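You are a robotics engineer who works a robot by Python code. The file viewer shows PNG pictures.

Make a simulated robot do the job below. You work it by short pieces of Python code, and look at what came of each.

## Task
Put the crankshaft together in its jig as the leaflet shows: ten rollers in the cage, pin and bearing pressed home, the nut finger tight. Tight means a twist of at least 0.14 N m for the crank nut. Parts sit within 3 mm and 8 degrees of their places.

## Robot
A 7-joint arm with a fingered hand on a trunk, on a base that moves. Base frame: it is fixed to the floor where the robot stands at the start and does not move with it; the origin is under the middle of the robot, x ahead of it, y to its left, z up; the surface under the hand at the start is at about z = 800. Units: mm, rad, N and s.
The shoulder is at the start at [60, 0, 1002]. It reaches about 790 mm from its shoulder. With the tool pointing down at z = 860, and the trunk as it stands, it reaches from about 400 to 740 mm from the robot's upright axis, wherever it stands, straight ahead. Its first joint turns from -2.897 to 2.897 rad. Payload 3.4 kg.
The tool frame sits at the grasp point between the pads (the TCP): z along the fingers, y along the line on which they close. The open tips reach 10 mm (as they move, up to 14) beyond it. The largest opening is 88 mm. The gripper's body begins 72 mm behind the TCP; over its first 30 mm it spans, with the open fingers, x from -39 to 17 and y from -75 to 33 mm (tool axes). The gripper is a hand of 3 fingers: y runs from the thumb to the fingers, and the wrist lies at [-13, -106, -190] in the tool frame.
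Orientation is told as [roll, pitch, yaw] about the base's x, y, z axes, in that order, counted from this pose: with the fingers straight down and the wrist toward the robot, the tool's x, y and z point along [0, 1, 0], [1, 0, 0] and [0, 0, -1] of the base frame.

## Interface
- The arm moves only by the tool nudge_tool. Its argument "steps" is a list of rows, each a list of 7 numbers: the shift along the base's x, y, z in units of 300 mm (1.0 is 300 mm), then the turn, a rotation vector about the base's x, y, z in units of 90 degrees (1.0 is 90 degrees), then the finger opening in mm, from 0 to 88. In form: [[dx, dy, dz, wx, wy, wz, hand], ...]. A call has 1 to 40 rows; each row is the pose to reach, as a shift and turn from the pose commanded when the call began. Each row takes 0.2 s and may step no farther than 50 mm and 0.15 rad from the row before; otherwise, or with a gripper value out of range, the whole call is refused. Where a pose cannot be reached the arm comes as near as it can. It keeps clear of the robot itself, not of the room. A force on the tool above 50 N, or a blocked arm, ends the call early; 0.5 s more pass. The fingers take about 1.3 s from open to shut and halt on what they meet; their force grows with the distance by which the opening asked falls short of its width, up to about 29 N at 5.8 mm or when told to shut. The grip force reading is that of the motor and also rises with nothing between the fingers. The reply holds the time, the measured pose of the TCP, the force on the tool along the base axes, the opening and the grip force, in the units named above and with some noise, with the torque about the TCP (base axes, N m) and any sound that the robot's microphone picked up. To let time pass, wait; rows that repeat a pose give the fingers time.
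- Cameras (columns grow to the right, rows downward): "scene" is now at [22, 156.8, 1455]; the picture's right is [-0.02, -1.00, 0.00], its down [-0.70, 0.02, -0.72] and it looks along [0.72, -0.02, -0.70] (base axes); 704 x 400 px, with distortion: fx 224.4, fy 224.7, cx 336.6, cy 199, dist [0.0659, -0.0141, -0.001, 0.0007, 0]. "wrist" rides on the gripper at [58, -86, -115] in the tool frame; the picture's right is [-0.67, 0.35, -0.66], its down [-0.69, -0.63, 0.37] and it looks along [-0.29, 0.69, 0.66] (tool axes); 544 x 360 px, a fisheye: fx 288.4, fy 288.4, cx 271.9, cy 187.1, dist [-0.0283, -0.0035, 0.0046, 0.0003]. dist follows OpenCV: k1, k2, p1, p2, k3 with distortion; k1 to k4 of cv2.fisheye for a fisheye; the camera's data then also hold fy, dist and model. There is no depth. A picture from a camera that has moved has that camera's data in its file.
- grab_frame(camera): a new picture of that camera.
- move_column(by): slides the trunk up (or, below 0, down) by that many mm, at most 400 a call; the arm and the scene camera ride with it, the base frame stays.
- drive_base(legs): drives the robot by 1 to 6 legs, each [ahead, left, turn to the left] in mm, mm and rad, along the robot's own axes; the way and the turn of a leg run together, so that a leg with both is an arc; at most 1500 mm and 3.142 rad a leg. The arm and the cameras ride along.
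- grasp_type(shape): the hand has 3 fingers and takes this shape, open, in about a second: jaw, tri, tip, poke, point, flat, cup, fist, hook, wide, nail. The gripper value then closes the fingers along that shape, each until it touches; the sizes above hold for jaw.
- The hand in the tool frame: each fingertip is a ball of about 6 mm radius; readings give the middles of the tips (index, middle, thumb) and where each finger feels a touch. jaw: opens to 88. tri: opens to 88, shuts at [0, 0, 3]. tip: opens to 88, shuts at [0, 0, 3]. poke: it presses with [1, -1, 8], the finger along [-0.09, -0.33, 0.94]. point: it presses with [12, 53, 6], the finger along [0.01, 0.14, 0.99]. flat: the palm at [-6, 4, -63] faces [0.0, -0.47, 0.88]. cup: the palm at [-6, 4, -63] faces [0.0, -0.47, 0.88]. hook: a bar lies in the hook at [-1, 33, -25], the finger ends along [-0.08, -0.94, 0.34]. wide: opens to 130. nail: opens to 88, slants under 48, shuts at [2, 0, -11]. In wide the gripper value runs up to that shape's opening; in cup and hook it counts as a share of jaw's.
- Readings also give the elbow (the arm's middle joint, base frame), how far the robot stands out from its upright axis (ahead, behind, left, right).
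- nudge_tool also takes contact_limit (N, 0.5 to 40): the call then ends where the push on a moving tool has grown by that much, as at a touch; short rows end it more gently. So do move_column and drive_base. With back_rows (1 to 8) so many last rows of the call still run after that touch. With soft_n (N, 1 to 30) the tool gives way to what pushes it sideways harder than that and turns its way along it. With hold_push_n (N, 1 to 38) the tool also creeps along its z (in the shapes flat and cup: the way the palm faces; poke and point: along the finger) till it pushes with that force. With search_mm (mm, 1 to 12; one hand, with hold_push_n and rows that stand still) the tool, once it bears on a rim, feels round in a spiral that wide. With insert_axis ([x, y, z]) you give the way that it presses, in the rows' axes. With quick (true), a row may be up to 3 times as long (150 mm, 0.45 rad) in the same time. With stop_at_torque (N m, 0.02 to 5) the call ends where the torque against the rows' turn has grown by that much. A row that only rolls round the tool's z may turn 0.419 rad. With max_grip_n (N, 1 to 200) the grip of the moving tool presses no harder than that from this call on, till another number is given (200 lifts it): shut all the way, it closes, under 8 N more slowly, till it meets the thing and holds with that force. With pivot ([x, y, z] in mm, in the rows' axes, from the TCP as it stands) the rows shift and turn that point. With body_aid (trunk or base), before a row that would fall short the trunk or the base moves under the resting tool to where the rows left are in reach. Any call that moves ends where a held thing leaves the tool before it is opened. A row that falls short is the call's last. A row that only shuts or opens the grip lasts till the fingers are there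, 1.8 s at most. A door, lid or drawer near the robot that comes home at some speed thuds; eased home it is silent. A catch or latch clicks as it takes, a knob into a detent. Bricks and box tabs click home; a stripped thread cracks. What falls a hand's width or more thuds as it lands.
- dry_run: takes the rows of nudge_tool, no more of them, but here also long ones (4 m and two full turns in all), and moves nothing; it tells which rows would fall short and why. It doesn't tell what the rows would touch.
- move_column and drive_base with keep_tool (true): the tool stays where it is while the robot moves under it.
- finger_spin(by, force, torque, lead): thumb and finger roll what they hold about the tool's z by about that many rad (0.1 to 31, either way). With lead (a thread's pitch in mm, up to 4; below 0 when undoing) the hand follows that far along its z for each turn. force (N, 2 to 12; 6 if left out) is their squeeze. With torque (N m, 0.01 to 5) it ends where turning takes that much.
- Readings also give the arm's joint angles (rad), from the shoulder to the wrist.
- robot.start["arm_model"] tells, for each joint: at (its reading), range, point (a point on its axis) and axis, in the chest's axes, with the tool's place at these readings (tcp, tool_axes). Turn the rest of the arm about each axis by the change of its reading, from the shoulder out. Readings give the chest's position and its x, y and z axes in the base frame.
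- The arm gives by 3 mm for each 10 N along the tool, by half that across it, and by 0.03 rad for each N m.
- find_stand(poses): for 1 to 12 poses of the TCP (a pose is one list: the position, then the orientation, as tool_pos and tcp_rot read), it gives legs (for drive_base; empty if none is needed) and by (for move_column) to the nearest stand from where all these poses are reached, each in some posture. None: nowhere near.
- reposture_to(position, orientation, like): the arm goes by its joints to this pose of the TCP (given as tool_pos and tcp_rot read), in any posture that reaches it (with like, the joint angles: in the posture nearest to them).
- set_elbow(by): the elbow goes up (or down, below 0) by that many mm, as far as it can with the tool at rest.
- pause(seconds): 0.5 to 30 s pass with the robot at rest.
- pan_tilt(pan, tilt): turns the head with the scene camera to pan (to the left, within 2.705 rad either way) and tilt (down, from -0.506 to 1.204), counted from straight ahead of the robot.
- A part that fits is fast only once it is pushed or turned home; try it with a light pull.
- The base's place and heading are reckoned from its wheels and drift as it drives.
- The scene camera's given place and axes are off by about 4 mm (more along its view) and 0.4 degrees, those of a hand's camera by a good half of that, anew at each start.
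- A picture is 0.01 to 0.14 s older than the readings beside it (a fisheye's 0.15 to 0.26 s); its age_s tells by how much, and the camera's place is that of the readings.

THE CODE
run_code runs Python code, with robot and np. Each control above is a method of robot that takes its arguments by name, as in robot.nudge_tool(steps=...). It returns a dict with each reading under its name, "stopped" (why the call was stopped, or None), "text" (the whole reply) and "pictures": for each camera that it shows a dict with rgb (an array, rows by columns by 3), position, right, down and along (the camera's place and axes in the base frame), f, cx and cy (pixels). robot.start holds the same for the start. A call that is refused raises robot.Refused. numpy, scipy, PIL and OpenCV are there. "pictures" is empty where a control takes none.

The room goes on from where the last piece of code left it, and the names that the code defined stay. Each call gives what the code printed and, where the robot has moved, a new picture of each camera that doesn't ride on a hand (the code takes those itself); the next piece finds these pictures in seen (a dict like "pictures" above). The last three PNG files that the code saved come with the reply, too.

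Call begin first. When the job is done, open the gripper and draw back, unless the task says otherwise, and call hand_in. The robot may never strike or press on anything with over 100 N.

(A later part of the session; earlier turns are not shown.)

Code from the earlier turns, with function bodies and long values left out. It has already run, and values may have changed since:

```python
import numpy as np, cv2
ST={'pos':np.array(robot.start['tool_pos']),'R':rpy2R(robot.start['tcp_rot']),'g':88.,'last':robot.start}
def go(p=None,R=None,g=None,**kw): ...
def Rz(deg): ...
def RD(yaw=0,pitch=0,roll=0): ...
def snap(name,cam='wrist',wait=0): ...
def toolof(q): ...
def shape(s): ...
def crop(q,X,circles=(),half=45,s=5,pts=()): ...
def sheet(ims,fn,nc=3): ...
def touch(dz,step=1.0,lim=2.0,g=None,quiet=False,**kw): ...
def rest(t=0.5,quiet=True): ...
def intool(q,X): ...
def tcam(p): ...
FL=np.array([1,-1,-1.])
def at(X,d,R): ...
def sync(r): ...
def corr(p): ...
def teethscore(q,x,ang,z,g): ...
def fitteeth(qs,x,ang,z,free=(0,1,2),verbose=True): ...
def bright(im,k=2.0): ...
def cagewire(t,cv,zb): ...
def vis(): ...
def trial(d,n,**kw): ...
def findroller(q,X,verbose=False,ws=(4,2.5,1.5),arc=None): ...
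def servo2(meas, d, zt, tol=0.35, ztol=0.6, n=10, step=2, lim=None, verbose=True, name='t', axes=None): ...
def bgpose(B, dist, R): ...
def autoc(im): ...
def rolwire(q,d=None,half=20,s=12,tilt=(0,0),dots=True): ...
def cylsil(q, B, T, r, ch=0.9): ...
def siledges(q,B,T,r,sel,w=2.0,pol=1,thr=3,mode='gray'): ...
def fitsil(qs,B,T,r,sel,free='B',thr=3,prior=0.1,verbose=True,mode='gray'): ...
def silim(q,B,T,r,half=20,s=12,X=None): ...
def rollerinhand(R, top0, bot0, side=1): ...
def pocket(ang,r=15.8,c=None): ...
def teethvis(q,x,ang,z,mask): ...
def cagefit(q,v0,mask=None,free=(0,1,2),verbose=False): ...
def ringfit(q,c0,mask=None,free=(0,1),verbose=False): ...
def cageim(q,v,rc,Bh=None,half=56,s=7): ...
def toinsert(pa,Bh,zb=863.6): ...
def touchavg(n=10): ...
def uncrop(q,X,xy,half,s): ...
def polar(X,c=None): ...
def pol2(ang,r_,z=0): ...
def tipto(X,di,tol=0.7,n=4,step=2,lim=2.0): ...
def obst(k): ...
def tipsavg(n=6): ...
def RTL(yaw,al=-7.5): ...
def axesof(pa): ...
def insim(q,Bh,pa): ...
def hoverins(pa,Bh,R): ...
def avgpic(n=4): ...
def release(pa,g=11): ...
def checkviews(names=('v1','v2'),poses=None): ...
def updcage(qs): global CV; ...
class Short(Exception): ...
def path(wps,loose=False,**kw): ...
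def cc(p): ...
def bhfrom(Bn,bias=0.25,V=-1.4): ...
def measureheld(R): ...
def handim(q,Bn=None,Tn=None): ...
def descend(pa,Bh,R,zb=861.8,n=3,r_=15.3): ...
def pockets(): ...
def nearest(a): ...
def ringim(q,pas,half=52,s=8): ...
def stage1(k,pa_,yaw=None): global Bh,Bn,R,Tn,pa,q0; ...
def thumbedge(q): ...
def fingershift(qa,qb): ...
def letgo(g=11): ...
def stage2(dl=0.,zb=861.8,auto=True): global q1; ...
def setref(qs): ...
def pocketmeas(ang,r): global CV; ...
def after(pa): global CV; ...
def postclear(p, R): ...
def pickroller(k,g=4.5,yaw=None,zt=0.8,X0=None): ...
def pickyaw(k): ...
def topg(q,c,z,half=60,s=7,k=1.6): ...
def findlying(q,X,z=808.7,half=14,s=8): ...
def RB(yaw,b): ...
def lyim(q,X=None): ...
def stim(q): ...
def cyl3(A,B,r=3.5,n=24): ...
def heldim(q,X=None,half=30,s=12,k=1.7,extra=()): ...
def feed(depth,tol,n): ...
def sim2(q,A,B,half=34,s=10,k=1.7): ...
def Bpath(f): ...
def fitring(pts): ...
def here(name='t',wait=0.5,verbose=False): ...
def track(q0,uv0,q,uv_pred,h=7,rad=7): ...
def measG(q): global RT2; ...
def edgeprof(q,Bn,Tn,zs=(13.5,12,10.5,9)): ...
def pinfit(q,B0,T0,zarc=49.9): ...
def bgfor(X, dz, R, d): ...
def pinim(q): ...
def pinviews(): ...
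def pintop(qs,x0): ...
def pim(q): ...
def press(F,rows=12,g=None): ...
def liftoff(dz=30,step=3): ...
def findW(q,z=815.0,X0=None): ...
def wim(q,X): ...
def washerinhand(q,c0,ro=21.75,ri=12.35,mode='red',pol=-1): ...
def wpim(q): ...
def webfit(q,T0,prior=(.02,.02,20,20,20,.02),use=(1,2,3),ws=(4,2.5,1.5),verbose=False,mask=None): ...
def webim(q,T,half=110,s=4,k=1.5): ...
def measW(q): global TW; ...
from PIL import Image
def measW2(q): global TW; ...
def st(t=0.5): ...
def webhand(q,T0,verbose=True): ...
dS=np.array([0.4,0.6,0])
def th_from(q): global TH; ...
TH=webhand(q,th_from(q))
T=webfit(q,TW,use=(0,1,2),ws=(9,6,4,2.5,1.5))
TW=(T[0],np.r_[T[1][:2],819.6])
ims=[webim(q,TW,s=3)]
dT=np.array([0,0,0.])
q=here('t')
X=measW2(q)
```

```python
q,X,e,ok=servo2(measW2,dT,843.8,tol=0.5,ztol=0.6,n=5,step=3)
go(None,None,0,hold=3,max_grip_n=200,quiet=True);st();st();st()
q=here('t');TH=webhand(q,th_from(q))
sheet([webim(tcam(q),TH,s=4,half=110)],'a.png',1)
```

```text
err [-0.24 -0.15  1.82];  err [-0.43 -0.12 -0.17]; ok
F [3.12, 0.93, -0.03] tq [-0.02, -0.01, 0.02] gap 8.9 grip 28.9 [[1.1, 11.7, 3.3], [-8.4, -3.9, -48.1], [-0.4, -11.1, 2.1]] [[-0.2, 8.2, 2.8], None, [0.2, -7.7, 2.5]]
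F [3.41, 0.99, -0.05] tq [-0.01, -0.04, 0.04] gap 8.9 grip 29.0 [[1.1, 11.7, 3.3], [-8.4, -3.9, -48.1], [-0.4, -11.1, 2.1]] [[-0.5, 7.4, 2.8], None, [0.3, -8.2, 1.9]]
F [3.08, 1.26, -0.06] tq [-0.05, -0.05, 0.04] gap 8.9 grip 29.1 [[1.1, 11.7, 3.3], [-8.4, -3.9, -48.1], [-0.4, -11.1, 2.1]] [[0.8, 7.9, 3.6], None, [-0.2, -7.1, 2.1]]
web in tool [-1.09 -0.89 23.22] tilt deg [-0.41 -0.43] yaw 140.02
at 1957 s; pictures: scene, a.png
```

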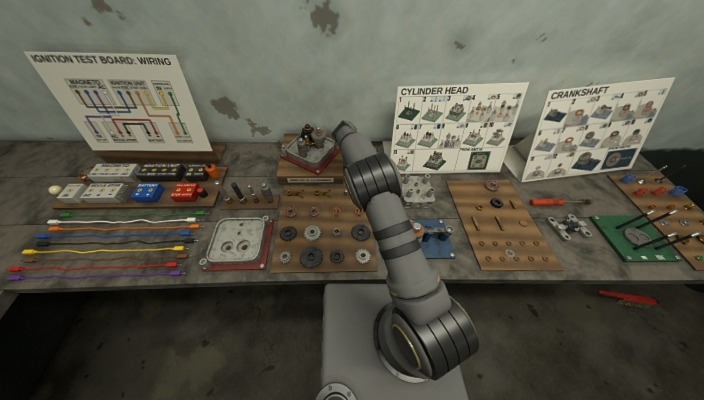

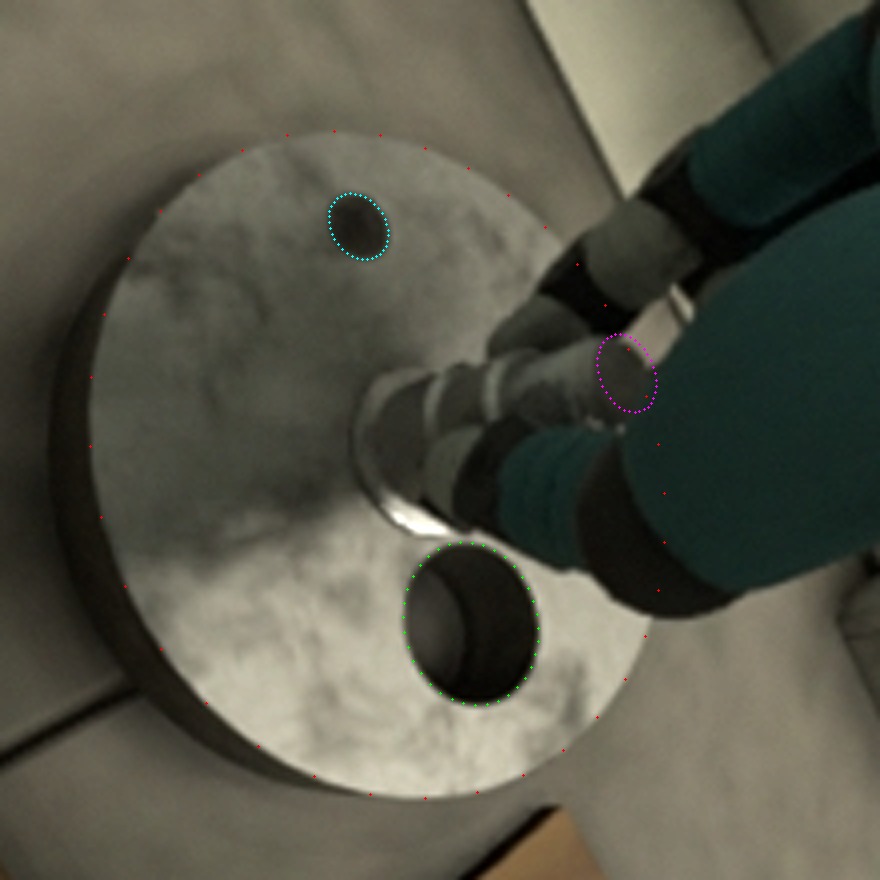

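```python
r=go(ST['pos']+[0,0,7],step=0.7,quiet=True,loose=True)
for i in range(4):
    r2=st(1.0);q=here('t');print(toolof(q)[0]);TH=webhand(q,TH)
    if r['stopped']:break
sheet([webim(tcam(q),TH,s=4,half=110)],'a.png',1)
```

```text
stopped=stopped in row 10: the held thing left the tool; the commanded pose is now the measured one | clock=1959.5 | tool_pos=[631.8, 585.0, 855.8] | tcp_rot=[-0.002, -0.002, -0.864] | ft_force=[0.9, 1.1, 4.0] | ft_torque=[0.01, 0.03, 0.02] | finger_gap=1.5 | grip_force=0.1 {"joints allow a turn about the tool's z of": [0.524, -2.618], 'stopped in row 10': 'the held thing left the tool; the commanded pose is now the measured one'}
F [2.08, 0.44, 1.07] tq [0.03, -0.05, 0.03] gap 0.0 grip 11.6 [[1.0, -0.8, 1.5], [-8.2, -4.7, -42.8], [9.5, 2.0, -0.2]] None
[633.257 578.263 852.216]
web in tool [-8.24  0.46 40.66] tilt deg [ 9.33 -4.92] yaw 152.33
at 1961 s; pictures: scene, a.png
```

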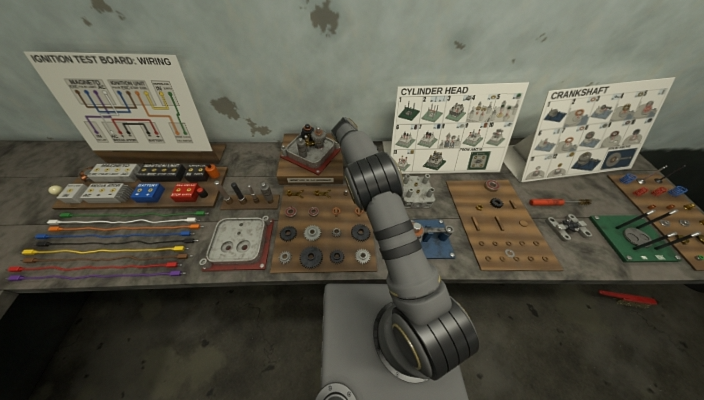

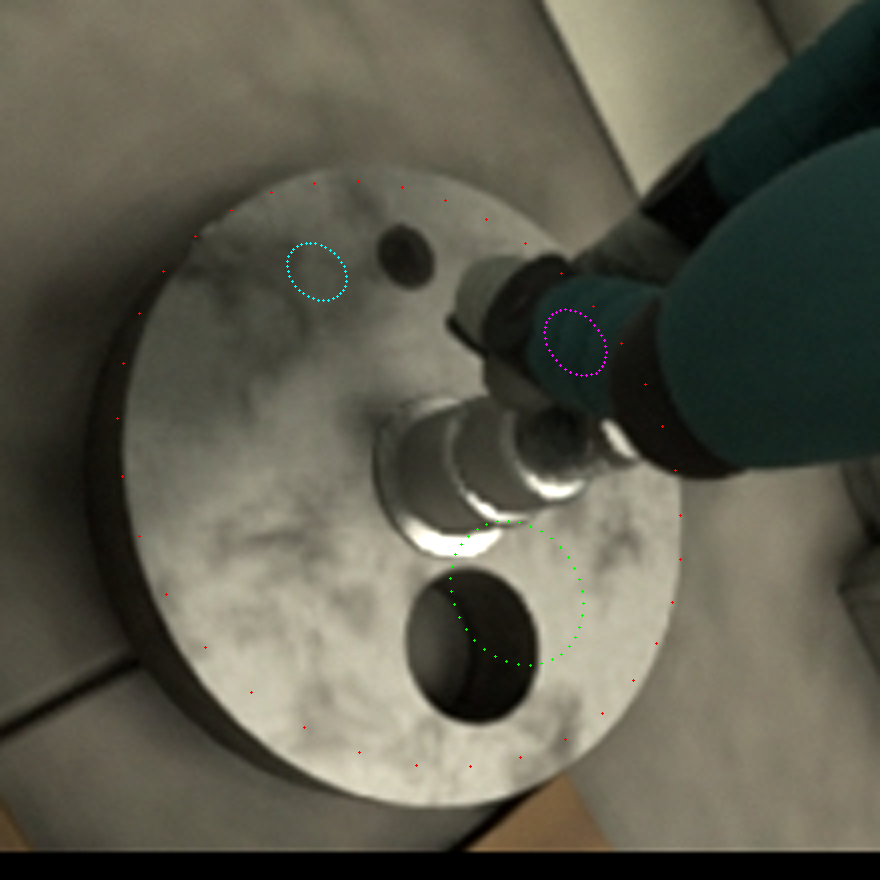

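```python
sync(ST['last'])
go(ST['pos']+ST['R']@np.array([6,0,0.]),step=2,quiet=True,loose=True)
go(ST['pos']+[0,0,40],step=5,quiet=True,loose=True)
go(None,None,40,hold=1,quiet=True,loose=True)
q=here('t');best=None
for dx in(0,-5,-10):
  for dy in(0,-5,-10):
    T=webfit(q,(TW[0],TW[1]+[dx,dy,0]),use=(0,1,2),ws=(9,6,4,2.5,1.5));print(T[1].round(1),np.degrees(np.arctan2(T[0][1,0],T[0][0,0])).round(1),end=' | ')
Image.fromarray(topg(q,TW[1][:2],819.6,half=110,s=4)).save('a.png')
go(ST['pos']+[-30,0,100],step=20,quiet=True,loose=True)
ims=[]
for s_ in('hook','fist','cup'):
    shape(s_)
    for g in(88,45,0):
        go(None,None,g,hold=2,quiet=True,loose=True);r=rest();print(s_,g,r['fingertips'],r['finger_gap'],r['grip_force'],r.get('touch'))
        q=here('t');ims.append(bright(q['rgb'],1.4))
sheet(ims,'b.png',3)
```

```text
[627.  579.3 819.6] -179.7 | [629.2 576.  819.6] -173.3 | [624.3 570.9 819.6] -173.0 | [621.  577.9 819.6] 172.7 | [621.  577.9 819.6] 172.7 | [621.  577.9 819.6] 172.7 | [621.  577.9 819.6] 172.7 | [621.  577.9 819.6] 172.7 | [621.  577.9 819.6] 172.7 | hook 88 [[7.7, 27.9, -14.0], [-9.3, 30.3, -9.3], [40.5, 41.0, -35.8]] 39.8 0.1 None
hook 45 [[5.4, 10.3, -28.6], [-9.1, 10.7, -24.0], [41.3, 40.9, -35.1]] 20.5 0.1 None
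hook 0 [[5.2, 0.3, -53.7], [-8.8, -0.4, -56.3], [33.3, 43.8, -36.9]] 0.0 28.6 None
fist 88 [[4.4, -4.0, -49.0], [-7.3, -6.5, -49.0], [15.6, 15.3, -17.6]] 0.0 0.1 None
fist 45 [[4.4, -4.0, -49.0], [-7.3, -6.5, -49.0], [15.6, 15.3, -17.6]] 0.0 0.0 None
fist 0 [[4.4, -4.0, -49.0], [-7.3, -6.5, -49.0], [15.6, 15.3, -17.6]] 0.0 0.0 None
cup 88 [[15.8, 83.0, -24.1], [-7.9, 92.1, -20.1], [45.0, 33.6, -28.9]] 59.8 0.1 None
cup 45 [[13.8, 70.6, -11.2], [-7.9, 79.5, -7.1], [45.0, 33.6, -28.9]] 29.0 0.1 None
cup 0 [[6.2, 4.6, -6.1], [-7.3, 4.6, -0.1], [43.3, 34.1, -29.5]] 0.0 13.4 None
at 1998 s; pictures: scene, a.png, b.png
```

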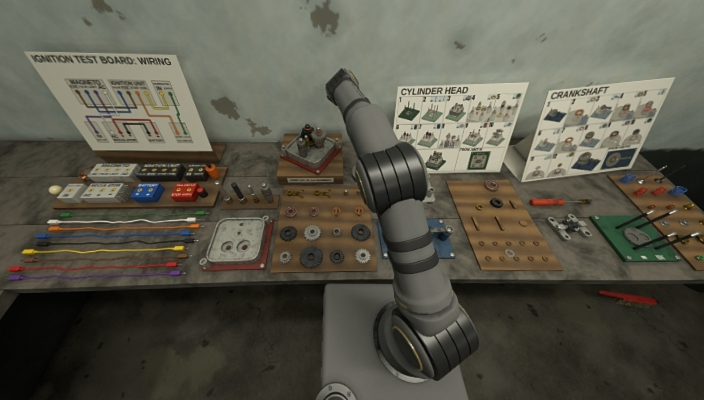

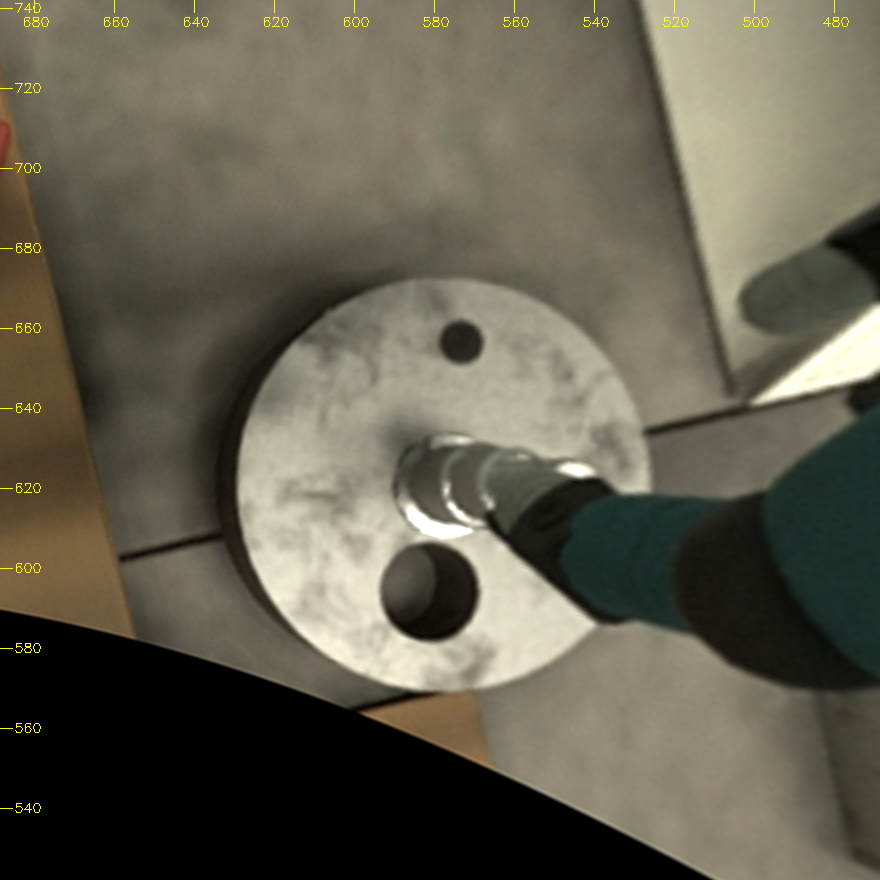

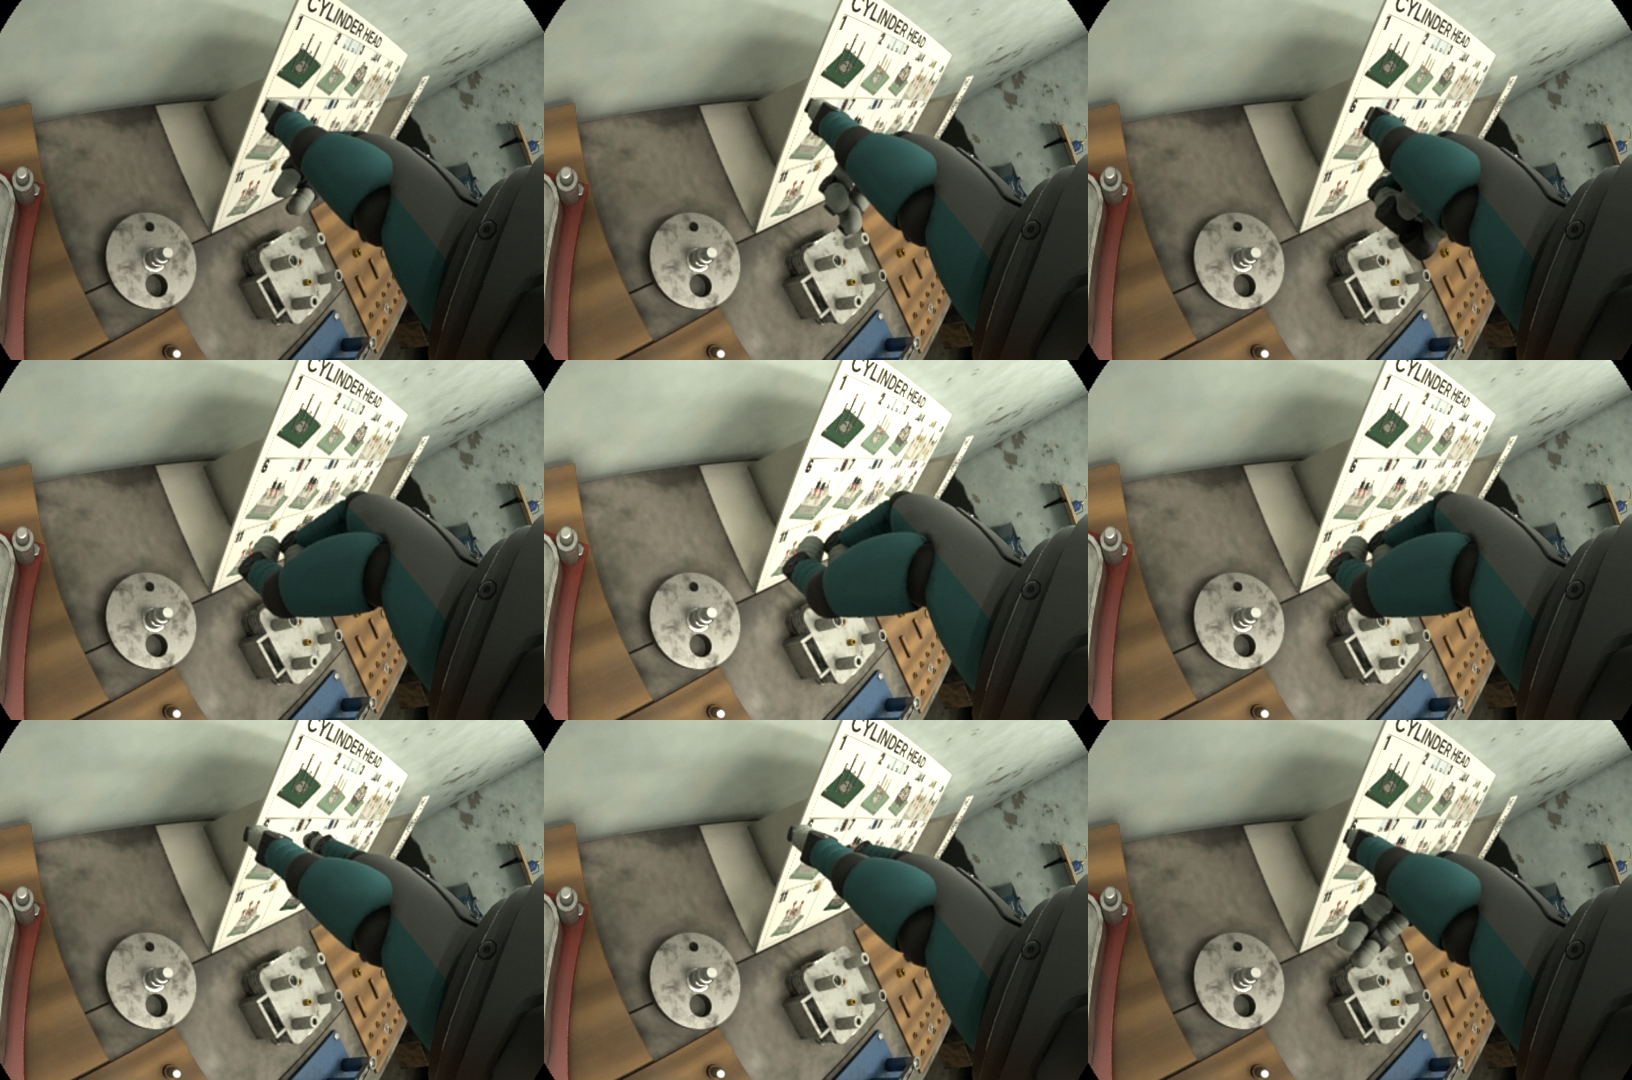

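```python
shape('tri');go(None,None,36,hold=1,quiet=True,loose=True)
TW=(Rz(172.7),np.array([621.0,577.9,819.6]))
go(np.r_[at(TW[1],dS,RD(-50))[:2],885],RD(-50),None,step=20,quiet=True)
q=here('t');T=webfit(q,TW,use=(0,1,2),ws=(6,4,2.5,1.5));TW=(T[0],np.r_[T[1][:2],819.6]);print(T[1],np.degrees(np.arctan2(T[0][1,0],T[0][0,0])));ims=[webim(q,TW,s=3)]
def regrip(d=dS,zt=831.6,F=19,g=0):
    global q,TH
    go(None,None,30,hold=1,quiet=True,loose=True)
    q,X,e,ok=servo2(measW2,d,zt,tol=0.6,ztol=0.8,n=7,step=4,lim=4)
    go(None,None,g,hold=3,max_grip_n=F,quiet=True);st()
    q=here('t');TH=webhand(q,th_from(q))
q,X,e,ok=servo2(measW2,dS,876,tol=1.0,ztol=2,n=3,step=6,lim=4)
regrip(F=15)
r=go(ST['pos']+[19,9,0],step=1.5,quiet=True,loose=True);st()
r=go(ST['pos']+[-1.0,-0.5,0],step=1.5,quiet=True,loose=True);st()
q=here('t');T=webfit(q,(TW[0],TW[1]+[17,8,0]),use=(0,1,2),ws=(6,4,2.5,1.5));TW=(T[0],np.r_[T[1][:2],819.6]);print(T[1],np.degrees(np.arctan2(T[0][1,0],T[0][0,0])));TH=webhand(q,th_from(q));ims.append(webim(q,TW,s=3));sheet(ims,'a.png',2)
```

```text
[621.042 577.693 819.612] 172.65044383155688
  err [-0.05 -0.93 -9.99];  err [ 0.09 -0.08  1.11]; ok
  err [  0.07  -0.02 -43.34];  err [ 2.1  -0.04 -0.47];  err [0.46 0.02 0.14]; ok
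F [-0.66, -1.8, 0.72] tq [-0.01, -0.05, -0.04] gap 12.1 grip 14.9 [[7.9, 12.4, 2.5], [-7.9, 12.2, 3.0], [0.2, -12.5, 2.4]] [[5.9, 9.1, 2.2], [-6.5, 9.1, 5.0], [-0.3, -8.5, 2.3]]
web in tool [ 1.05  0.45 11.12] tilt deg [-0.39 -0.75] yaw 132.43
F [-3.23, -2.93, 1.6] tq [-0.06, 0.0, 0.01] gap 13.1 grip 14.7 [[6.5, 11.7, 2.7], [-8.2, 10.8, 3.8], [-0.8, -13.0, 2.2]] [[5.1, 8.6, 2.5], [-6.2, 8.9, 6.1], [0.0, -9.3, 1.9]]
F [-1.14, -0.97, 1.09] tq [-0.06, 0.02, 0.03] gap 13.1 grip 15.0 [[6.5, 11.7, 2.7], [-8.2, 10.8, 3.8], [0.2, -12.8, 1.7]] [[4.8, 9.0, 2.5], [-4.9, 9.5, 4.9], [0.5, -9.5, 2.0]]
[639.925 587.605 819.615] 170.62598222939317
web in tool [ 0.52 -0.26 10.85] tilt deg [-0.23  0.01] yaw 130.76
at 2022 s; pictures: scene, a.png
```

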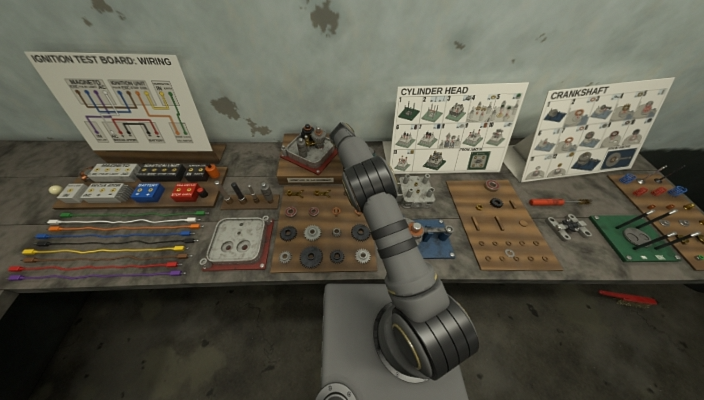

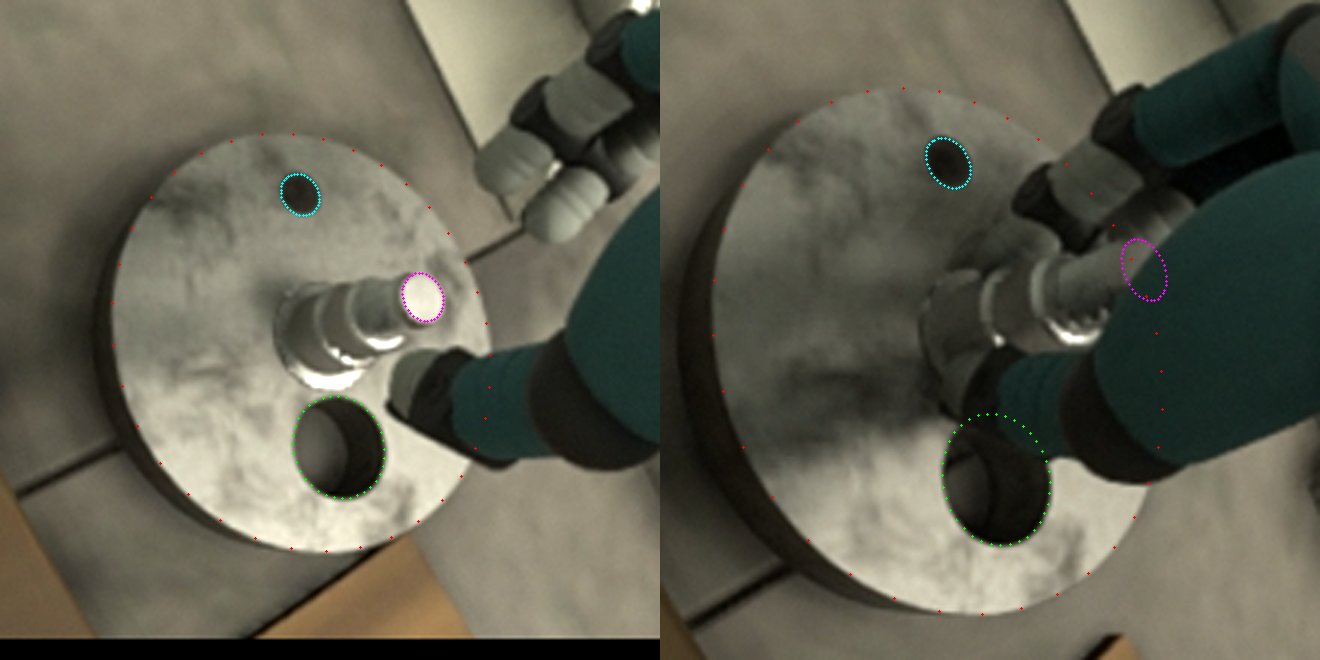

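```python
for i in range(8):
    r=go(ST['pos']+[0,0,1],step=0.5,quiet=True,loose=True);r2=rest(0.5)
    q=corr(snap('t'));T=webhand(q,th_from(q),verbose=False)
    print(i,'z',r2['tool_pos'][2],'Fnow',r['ft_force'][2],'F',r2['mean force'],'grip',r2['grip_force'],'web',(T[1]*FL).round(1),'tips',r2['fingertips'],[k for k in r if k not in r2])
    if T[1][2]<-15.5:break
```

```text
0 z 831.8 Fnow 1.3 F [-3.07, -0.07, 0.33] grip 15.2 web [ 0.4 -0.2 11. ] tips [[6.9, 11.4, 3.3], [-8.2, 10.8, 3.8], [-0.4, -13.0, 2.1]] ["joints allow a turn about the tool's z of"]
1 z 832.2 Fnow -1.8 F [-2.0, 0.87, -3.47] grip 15.1 web [ 0.8 -0.4 11.1] tips [[6.9, 11.4, 3.3], [-8.2, 10.8, 3.8], [-0.4, -13.0, 2.1]] ["joints allow a turn about the tool's z of"]
2 z 832.2 Fnow -3.7 F [-2.78, 0.53, -3.83] grip 14.6 web [ 0.7 -0.4 11.2] tips [[6.9, 11.4, 3.3], [-8.2, 10.8, 3.8], [-0.4, -13.0, 2.1]] ["joints allow a turn about the tool's z of"]
3 z 832.9 Fnow -7.6 F [-1.29, -0.67, -7.69] grip 14.9 web [ 0.6 -0.1 11.9] tips [[6.3, 13.3, 2.9], [-8.2, 10.8, 3.8], [-0.4, -13.0, 2.1]] ["joints allow a turn about the tool's z of"]
4 z 833.3 Fnow -9.4 F [0.34, 0.11, -9.73] grip 15.3 web [ 1.  -0.  12.7] tips [[6.3, 13.3, 2.9], [-8.2, 10.8, 3.8], [-0.4, -13.4, 2.1]] ["joints allow a turn about the tool's z of"]
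5 z 833.2 Fnow -9.1 F [0.31, 1.09, -8.88] grip 15.0 web [ 1.  -0.1 13.1] tips [[6.3, 13.3, 2.9], [-8.2, 10.8, 3.8], [-0.4, -13.4, 2.1]] ["joints allow a turn about the tool's z of"]
6 z 833.4 Fnow -8.9 F [-0.88, -0.63, -9.0] grip 14.6 web [ 0.8 -0.1 13.2] tips [[6.3, 13.3, 2.9], [-8.2, 10.8, 3.8], [-1.1, -12.7, 2.3]] ["joints allow a turn about the tool's z of"]
7 z 835.7 Fnow -9.9 F [-0.78, -0.15, -10.93] grip 15.2 web [ 0.8 -0.1 14.4] tips [[5.1, 12.6, 3.5], [-8.2, 10.8, 3.8], [-1.1, -12.7, 2.3]] ["joints allow a turn about the tool's z of"]
at 2031 s; pictures: scene
```

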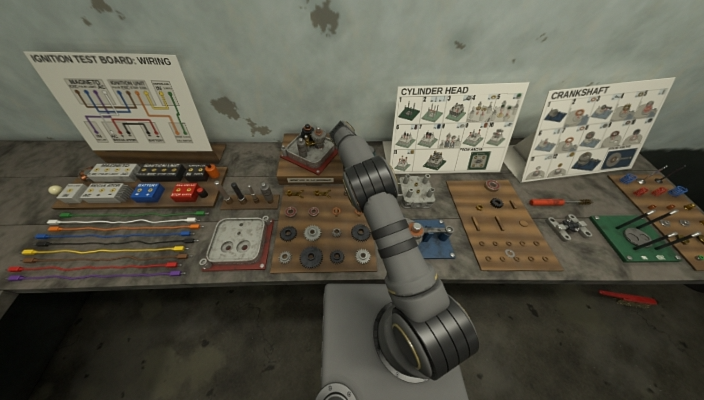

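```python
for i in range(4):
    r=go(ST['pos']+[0,0,1],step=0.5,quiet=True,loose=True);r2=rest(0.5)
    q=corr(snap('t'));T=webhand(q,th_from(q),verbose=False)
    print(i,'z',r2['tool_pos'][2],'Fnow',r['ft_force'][2],'F',r2['mean force'],'grip',r2['grip_force'],'web',(T[1]*FL).round(1),'tips',r2['fingertips'],r2.get('touch'))
    if T[1][2]<-17.5:break
for i in range(3):st(1.0)
```

```text
0 z 837.8 Fnow -10.2 F [0.31, 0.34, -10.46] grip 14.9 web [ 1.1 -0.1 15.4] tips [[5.1, 12.6, 3.5], [-8.2, 10.8, 3.8], [-1.1, -12.7, 2.3]] [[4.8, 10.3, 3.4], [-4.2, 7.9, 4.3], [-1.2, -9.7, 1.9]]
1 z 838.7 Fnow -10.3 F [0.26, -0.28, -10.48] grip 14.7 web [ 1.3 -0.1 16.5] tips [[5.1, 12.6, 3.5], [-8.2, 10.8, 3.8], [-1.1, -12.7, 2.3]] [[4.5, 9.9, 3.1], [-5.6, 7.6, 4.1], [-0.4, -9.0, 2.8]]
2 z 840.9 Fnow -3.9 F [1.65, 0.51, -3.3] grip 15.0 web [ 2.3 -0.5 20.5] tips [[6.6, 12.5, 2.2], [-6.7, 10.2, 2.7], [-1.2, -11.2, 1.8]] [[4.9, 9.2, 4.1], [-4.3, 8.0, 7.4], [0.3, -8.3, 2.2]]
F [1.0, 0.52, -3.24] tq [-0.04, -0.01, 0.04] gap 12.0 grip 15.0 [[7.3, 11.3, 2.7], [-6.7, 10.2, 2.7], [-1.2, -11.2, 1.8]] [[4.7, 9.3, 2.9], [-5.1, 8.1, 8.3], [0.2, -7.9, 1.1]]
F [0.93, 0.32, -3.31] tq [-0.06, -0.03, 0.01] gap 12.0 grip 15.0 [[7.3, 11.3, 2.7], [-6.7, 10.2, 2.7], [-1.2, -11.2, 1.8]] [[5.6, 9.2, 2.5], [-3.7, 7.9, 7.7], [-0.2, -7.9, 2.5]]
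F [0.92, 0.64, -3.59] tq [-0.05, -0.02, 0.05] gap 12.0 grip 14.7 [[7.3, 11.3, 2.7], [-6.7, 10.2, 2.7], [-1.2, -11.2, 1.8]] [[4.6, 8.6, 3.1], [-4.1, 8.2, 8.7], [-0.2, -8.1, 2.1]]
at 2037 s; pictures: scene
```

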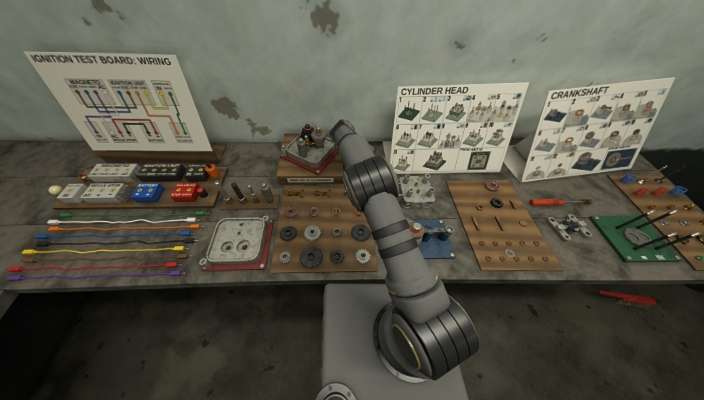

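```python
dS=np.array([0.4,0.3,0])
regrip(d=dS,zt=831.3,F=24);r=st()
if abs(TH[1][0]-0.3)<1.0 and r['grip_force']>22:
    r=go(ST['pos']+[0,0,10],step=0.4,quiet=True,loose=True)
    for i in range(3):
        r2=st(1.0);q=here('t');print(toolof(q)[0]);TH=webhand(q,TH)
        if r['stopped']:break
sheet([webim(tcam(q),TH,s=4,half=110)],'a.png',1)
```

```text
err [  1.59   1.91 -10.43];  err [ 0.15 -0.5  -0.81];  err [-0.67 -0.21  0.94];  err [0.03 0.82 1.27];  err [ 0.36 -1.04 -0.01];  err [-0.2   0.54 -0.16]; ok
F [-1.78, 0.55, -0.41] tq [-0.02, 0.0, -0.03] gap 15.3 grip 16.7 [[7.0, 13.6, 3.0], [-8.0, 12.8, 2.7], [0.2, -12.0, 1.8]] [[4.7, 9.9, 3.0], [-5.1, 10.0, 5.0], [-0.4, -7.6, 2.5]]
web in tool [ 0.32  0.94 11.55] tilt deg [-0.25  0.11] yaw 130.81
F [-2.45, -0.4, 0.16] tq [-0.03, -0.01, -0.05] gap 13.3 grip 16.6 [[8.5, 12.9, 2.7], [-8.3, 11.6, 2.6], [0.2, -12.0, 1.8]] [[6.2, 9.9, 2.9], [-5.0, 9.9, 5.0], [-0.4, -7.8, 1.6]]
at 2049 s; pictures: scene, a.png
```

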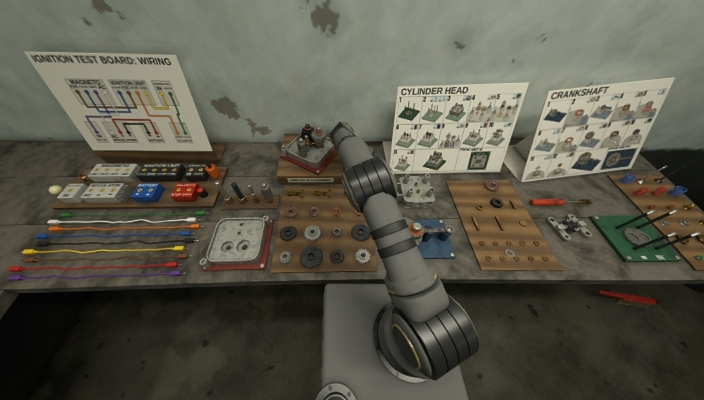

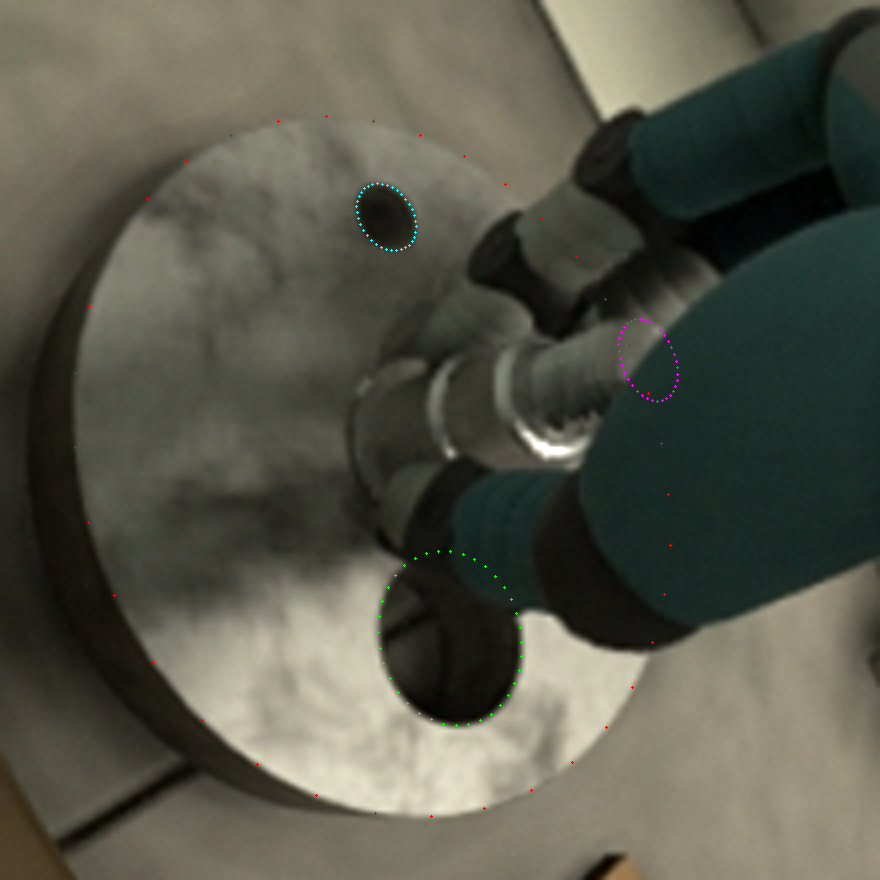

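```python
for k in range(3):
    regrip(d=dS,zt=832.4,F=24);r=st()
    if abs(TH[1][0]-0.3)<1.0 and r['grip_force']>22:break
if abs(TH[1][0]-0.3)<1.0 and r['grip_force']>22:
    r=go(ST['pos']+[0,0,10],step=0.4,quiet=True,loose=True)
    for i in range(3):
        r2=st(1.0);q=here('t');print(toolof(q)[0]);TH=webhand(q,TH)
        if r['stopped']:break
sheet([webim(tcam(q),TH,s=4,half=110)],'a.png',1)
```

```text
err [-0.01 -0.41  0.9 ];  err [ 0.98 -0.43 -0.49];  err [-0.84  0.86  0.66];  err [ 0.89 -1.18 -0.56];  err [0.05 0.4  0.53]; ok
F [-2.1, -0.66, 0.14] tq [-0.09, 0.03, -0.07] gap 11.3 grip 19.3 [[7.7, 12.3, 3.8], [-7.4, 11.1, 3.2], [-0.3, -13.3, 2.0]] [[5.8, 8.9, 2.7], [-2.9, 8.6, 7.3], [1.4, -8.8, 1.6]]
web in tool [ 0.76 -0.21 11.46] tilt deg [-0.42 -0.46] yaw 130.59
F [-1.92, -0.57, -0.1] tq [-0.09, -0.03, -0.04] gap 10.4 grip 17.2 [[7.0, 11.6, 2.7], [-8.1, 10.7, 3.0], [-0.3, -13.3, 2.0]] [[6.1, 9.8, 3.0], [-5.3, 7.7, 7.2], [0.4, -8.8, 2.0]]
  err [ 0.07  0.44 -0.12]; ok
F [-3.73, -2.03, -0.05] tq [-0.09, -0.02, -0.09] gap 9.3 grip 24.2 [[10.4, 10.8, 2.6], [-6.1, 11.0, 2.9], [1.5, -13.4, 1.8]] [[8.1, 8.9, 3.2], [-1.8, 9.1, 7.5], [2.1, -8.6, 2.5]]
web in tool [ 3.03 -0.44 11.93] tilt deg [-0.22 -0.05] yaw 131.32
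F [-3.41, -2.1, 0.04] tq [-0.07, -0.01, -0.07] gap 9.3 grip 23.9 [[10.4, 10.8, 2.6], [-6.1, 11.0, 2.9], [1.5, -13.4, 1.8]] [[8.2, 9.1, 2.7], [-1.1, 9.2, 8.1], [2.0, -9.1, 1.6]]
  err [0.58 1.16 0.62];  err [-0.46 -0.22 -0.39]; ok
F [-1.74, 1.57, 0.16] tq [-0.12, 0.03, 0.08] gap 7.6 grip 24.3 [[9.9, 10.4, 4.1], [-10.5, 9.2, 3.3], [0.3, -11.3, 2.5]] [[7.7, 9.0, 4.7], [-8.0, 7.1, 6.9], [0.7, -7.8, 2.3]]
web in tool [ 2.22  0.15 12.45] tilt deg [-0.48 -0.44] yaw 130.84
F [-2.05, -1.03, -0.02] tq [-0.06, -0.02, -0.06] gap 7.4 grip 16.9 [[9.7, 13.2, 5.0], [-8.2, 1.7, 0.0], [1.2, -11.7, 2.0]] [[9.1, 11.4, 4.8], [-4.6, 1.9, 1.6], [1.8, -8.2, 2.4]]
at 2071 s; pictures: scene, a.png
```

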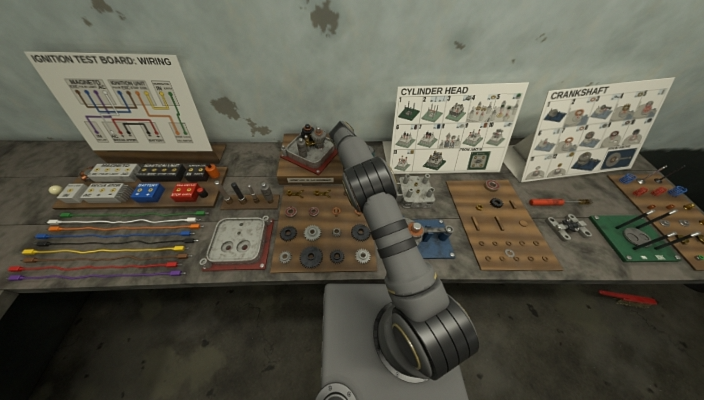

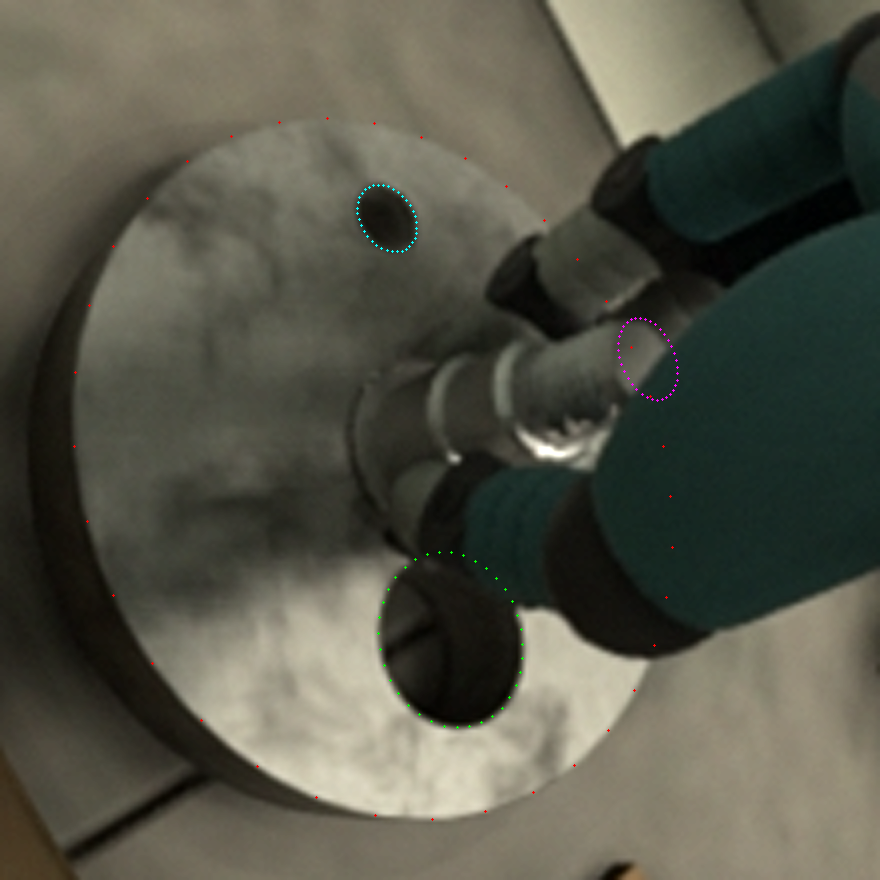

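```python
go(None,None,36,hold=1,quiet=True,loose=True)
go(ST['pos']+[0,0,48],step=6,quiet=True,loose=True)
shape('jaw');go(None,None,32,hold=1,quiet=True);st()
q=here('t');T=webfit(q,TW,use=(0,1,2),ws=(6,4,2.5,1.5));TW=(T[0],np.r_[T[1][:2],819.6]);print(T[1],np.degrees(np.arctan2(T[0][1,0],T[0][0,0])))
dJ=np.array([-1.3,0.3,0])
q,X,e,ok=servo2(measW2,dJ,876,tol=1.0,ztol=2,n=3,step=6,lim=4)
regrip(d=dJ,zt=832.2,F=15);r=st()
for F in(20,24,200):
    go(None,None,0,hold=2,max_grip_n=F,quiet=True);st();q=here('t');TH=webhand(q,th_from(q))
    if abs(TH[1][0]+1.3)>2:break
sheet([webim(tcam(q),TH,s=4,half=110)],'a.png',1)
```

```text
F [0.24, -0.14, 0.11] tq [0.04, 0.04, 0.0] gap 32.5 grip 0.0 [[4.1, 22.9, 3.1], [-8.9, 22.3, 3.1], [-0.2, -22.9, 2.4]] None
[646.36  592.476 819.613] 174.18735574330586
  err [ 4.1   3.41 -5.44];  err [-0.6   0.16  0.75]; ok
  err [ -0.62   0.13 -43.1 ];  err [ 1.21  0.69 -1.3 ];  err [0.73 1.13 0.54];  err [ 0.33 -0.25 -0.7 ]; ok
F [1.45, -0.84, 0.13] tq [-0.02, -0.02, 0.01] gap 13.7 grip 10.4 [[5.5, 11.8, 2.9], [-9.1, 10.8, 4.8], [-0.2, -14.0, 2.4]] [[3.1, 9.2, 2.5], [-6.7, 7.3, 4.3], [1.1, -10.2, 1.9]]
web in tool [-1.01 -0.97 11.69] tilt deg [-0.21 -0.19] yaw 134.12
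F [1.5, -1.58, -0.16] tq [-0.05, -0.02, 0.03] gap 13.7 grip 10.0 [[5.5, 11.8, 2.9], [-9.1, 10.8, 4.8], [-0.2, -14.0, 2.4]] [[2.9, 9.0, 3.0], [-6.2, 8.1, 5.6], [0.6, -9.6, 1.9]]
F [1.31, -1.4, -0.16] tq [-0.04, -0.02, 0.0] gap 13.3 grip 13.6 [[6.4, 10.4, 3.5], [-10.9, 11.2, 3.1], [0.3, -12.5, 1.7]] [[3.9, 8.1, 2.4], [-7.3, 8.2, 3.3], [0.2, -9.6, 2.0]]
web in tool [-1.01 -0.8  11.51] tilt deg [-0.22 -0.29] yaw 134.05
F [1.46, -0.65, -0.43] tq [-0.02, -0.02, 0.03] gap 13.3 grip 16.3 [[5.7, 11.9, 2.9], [-9.0, 10.8, 3.0], [0.3, -12.5, 1.7]] [[3.2, 9.1, 3.4], [-7.3, 7.3, 3.2], [0.3, -9.5, 2.7]]
web in tool [-1.25 -0.83 11.51] tilt deg [-0.34 -0.2 ] yaw 134.13
F [2.2, 0.86, 0.14] tq [0.01, -0.03, -0.06] gap 10.4 grip 19.6 [[5.9, 11.1, 3.1], [-12.4, 8.1, 3.1], [-0.5, -12.1, 2.3]] [[4.6, 8.2, 3.0], [-9.3, 7.2, 4.2], [-0.2, -8.9, 2.5]]
web in tool [-1.05 -0.37 11.73] tilt deg [-0.23 -0.3 ] yaw 134.09
at 2095 s; pictures: scene, a.png
```

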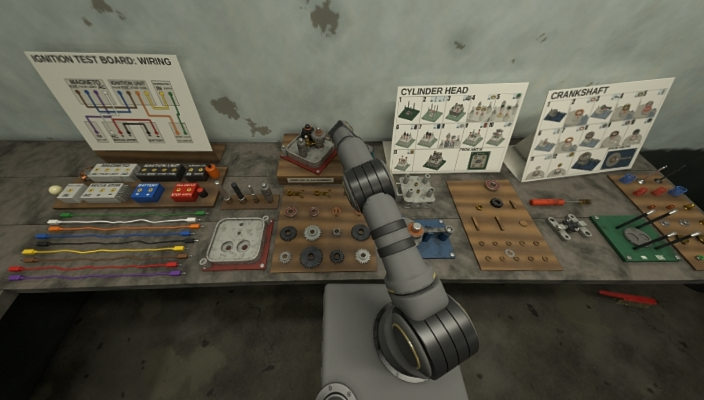

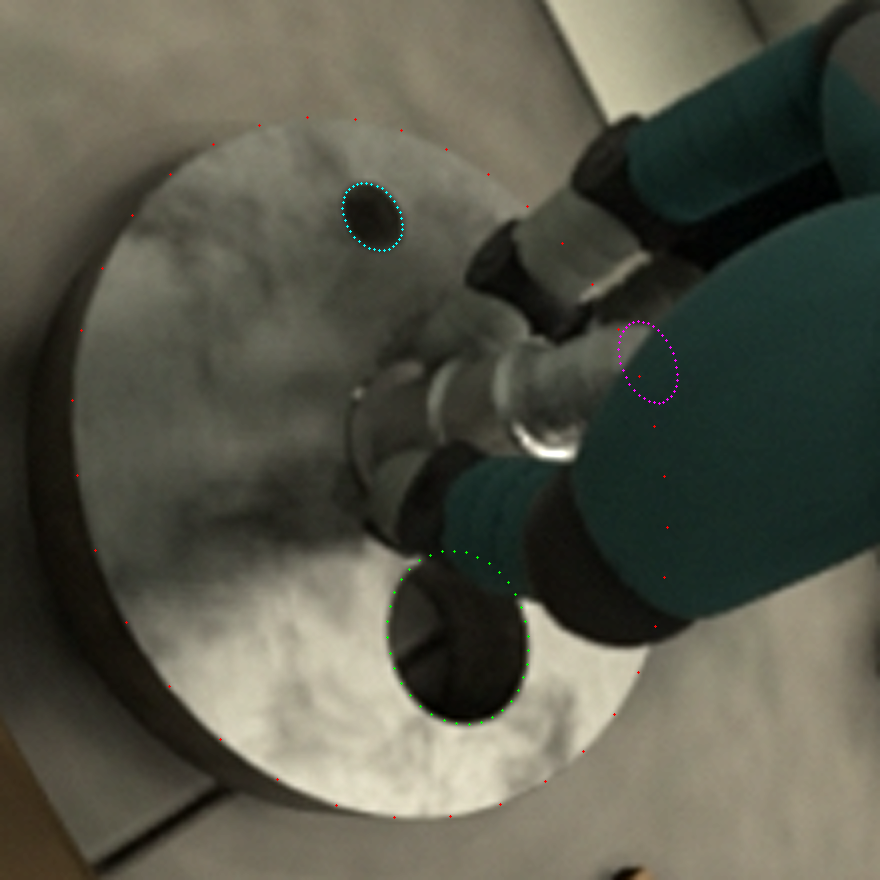

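```python
go(None,None,36,hold=1,quiet=True,loose=True)
go(ST['pos']+[0,0,70],step=8,quiet=True,loose=True)
q=here('t');T=webfit(q,TW,use=(0,1,2),ws=(6,4,2.5,1.5));TW=(T[0],np.r_[T[1][:2],819.6]);print(T[1],np.degrees(np.arctan2(T[0][1,0],T[0][0,0])))
shape('tip');ims=[]
for g in(88,76,62,45):
    go(None,None,g,hold=2,quiet=True);r=rest();print(g,r['fingertips'],r['finger_gap'])
    q=here('g%d'%g);tc=tcam(q);tp=np.array(r['fingertips'])*FL
    ims.append(bright(crop(tc,[0,-5,20],pts=list(tp),half=130,s=3),1.7))
sheet(ims,'a.png',2)
```

```text
[646.569 592.898 819.594] 174.2029435186797
88 [[-0.2, 48.6, 1.8], [-8.1, -3.1, -39.6], [-0.6, -50.7, 1.3]] 76.6
76 [[1.0, 43.6, 3.7], [-8.1, -3.1, -39.6], [0.0, -44.4, 1.8]] 77.4
62 [[-0.4, 37.3, 3.3], [-7.4, -2.8, -39.3], [0.1, -37.8, 2.8]] 63.7
45 [[-0.1, 27.1, 2.8], [-7.4, -2.8, -39.3], [0.3, -29.0, 1.8]] 44.0
at 2109 s; pictures: scene, a.png
```

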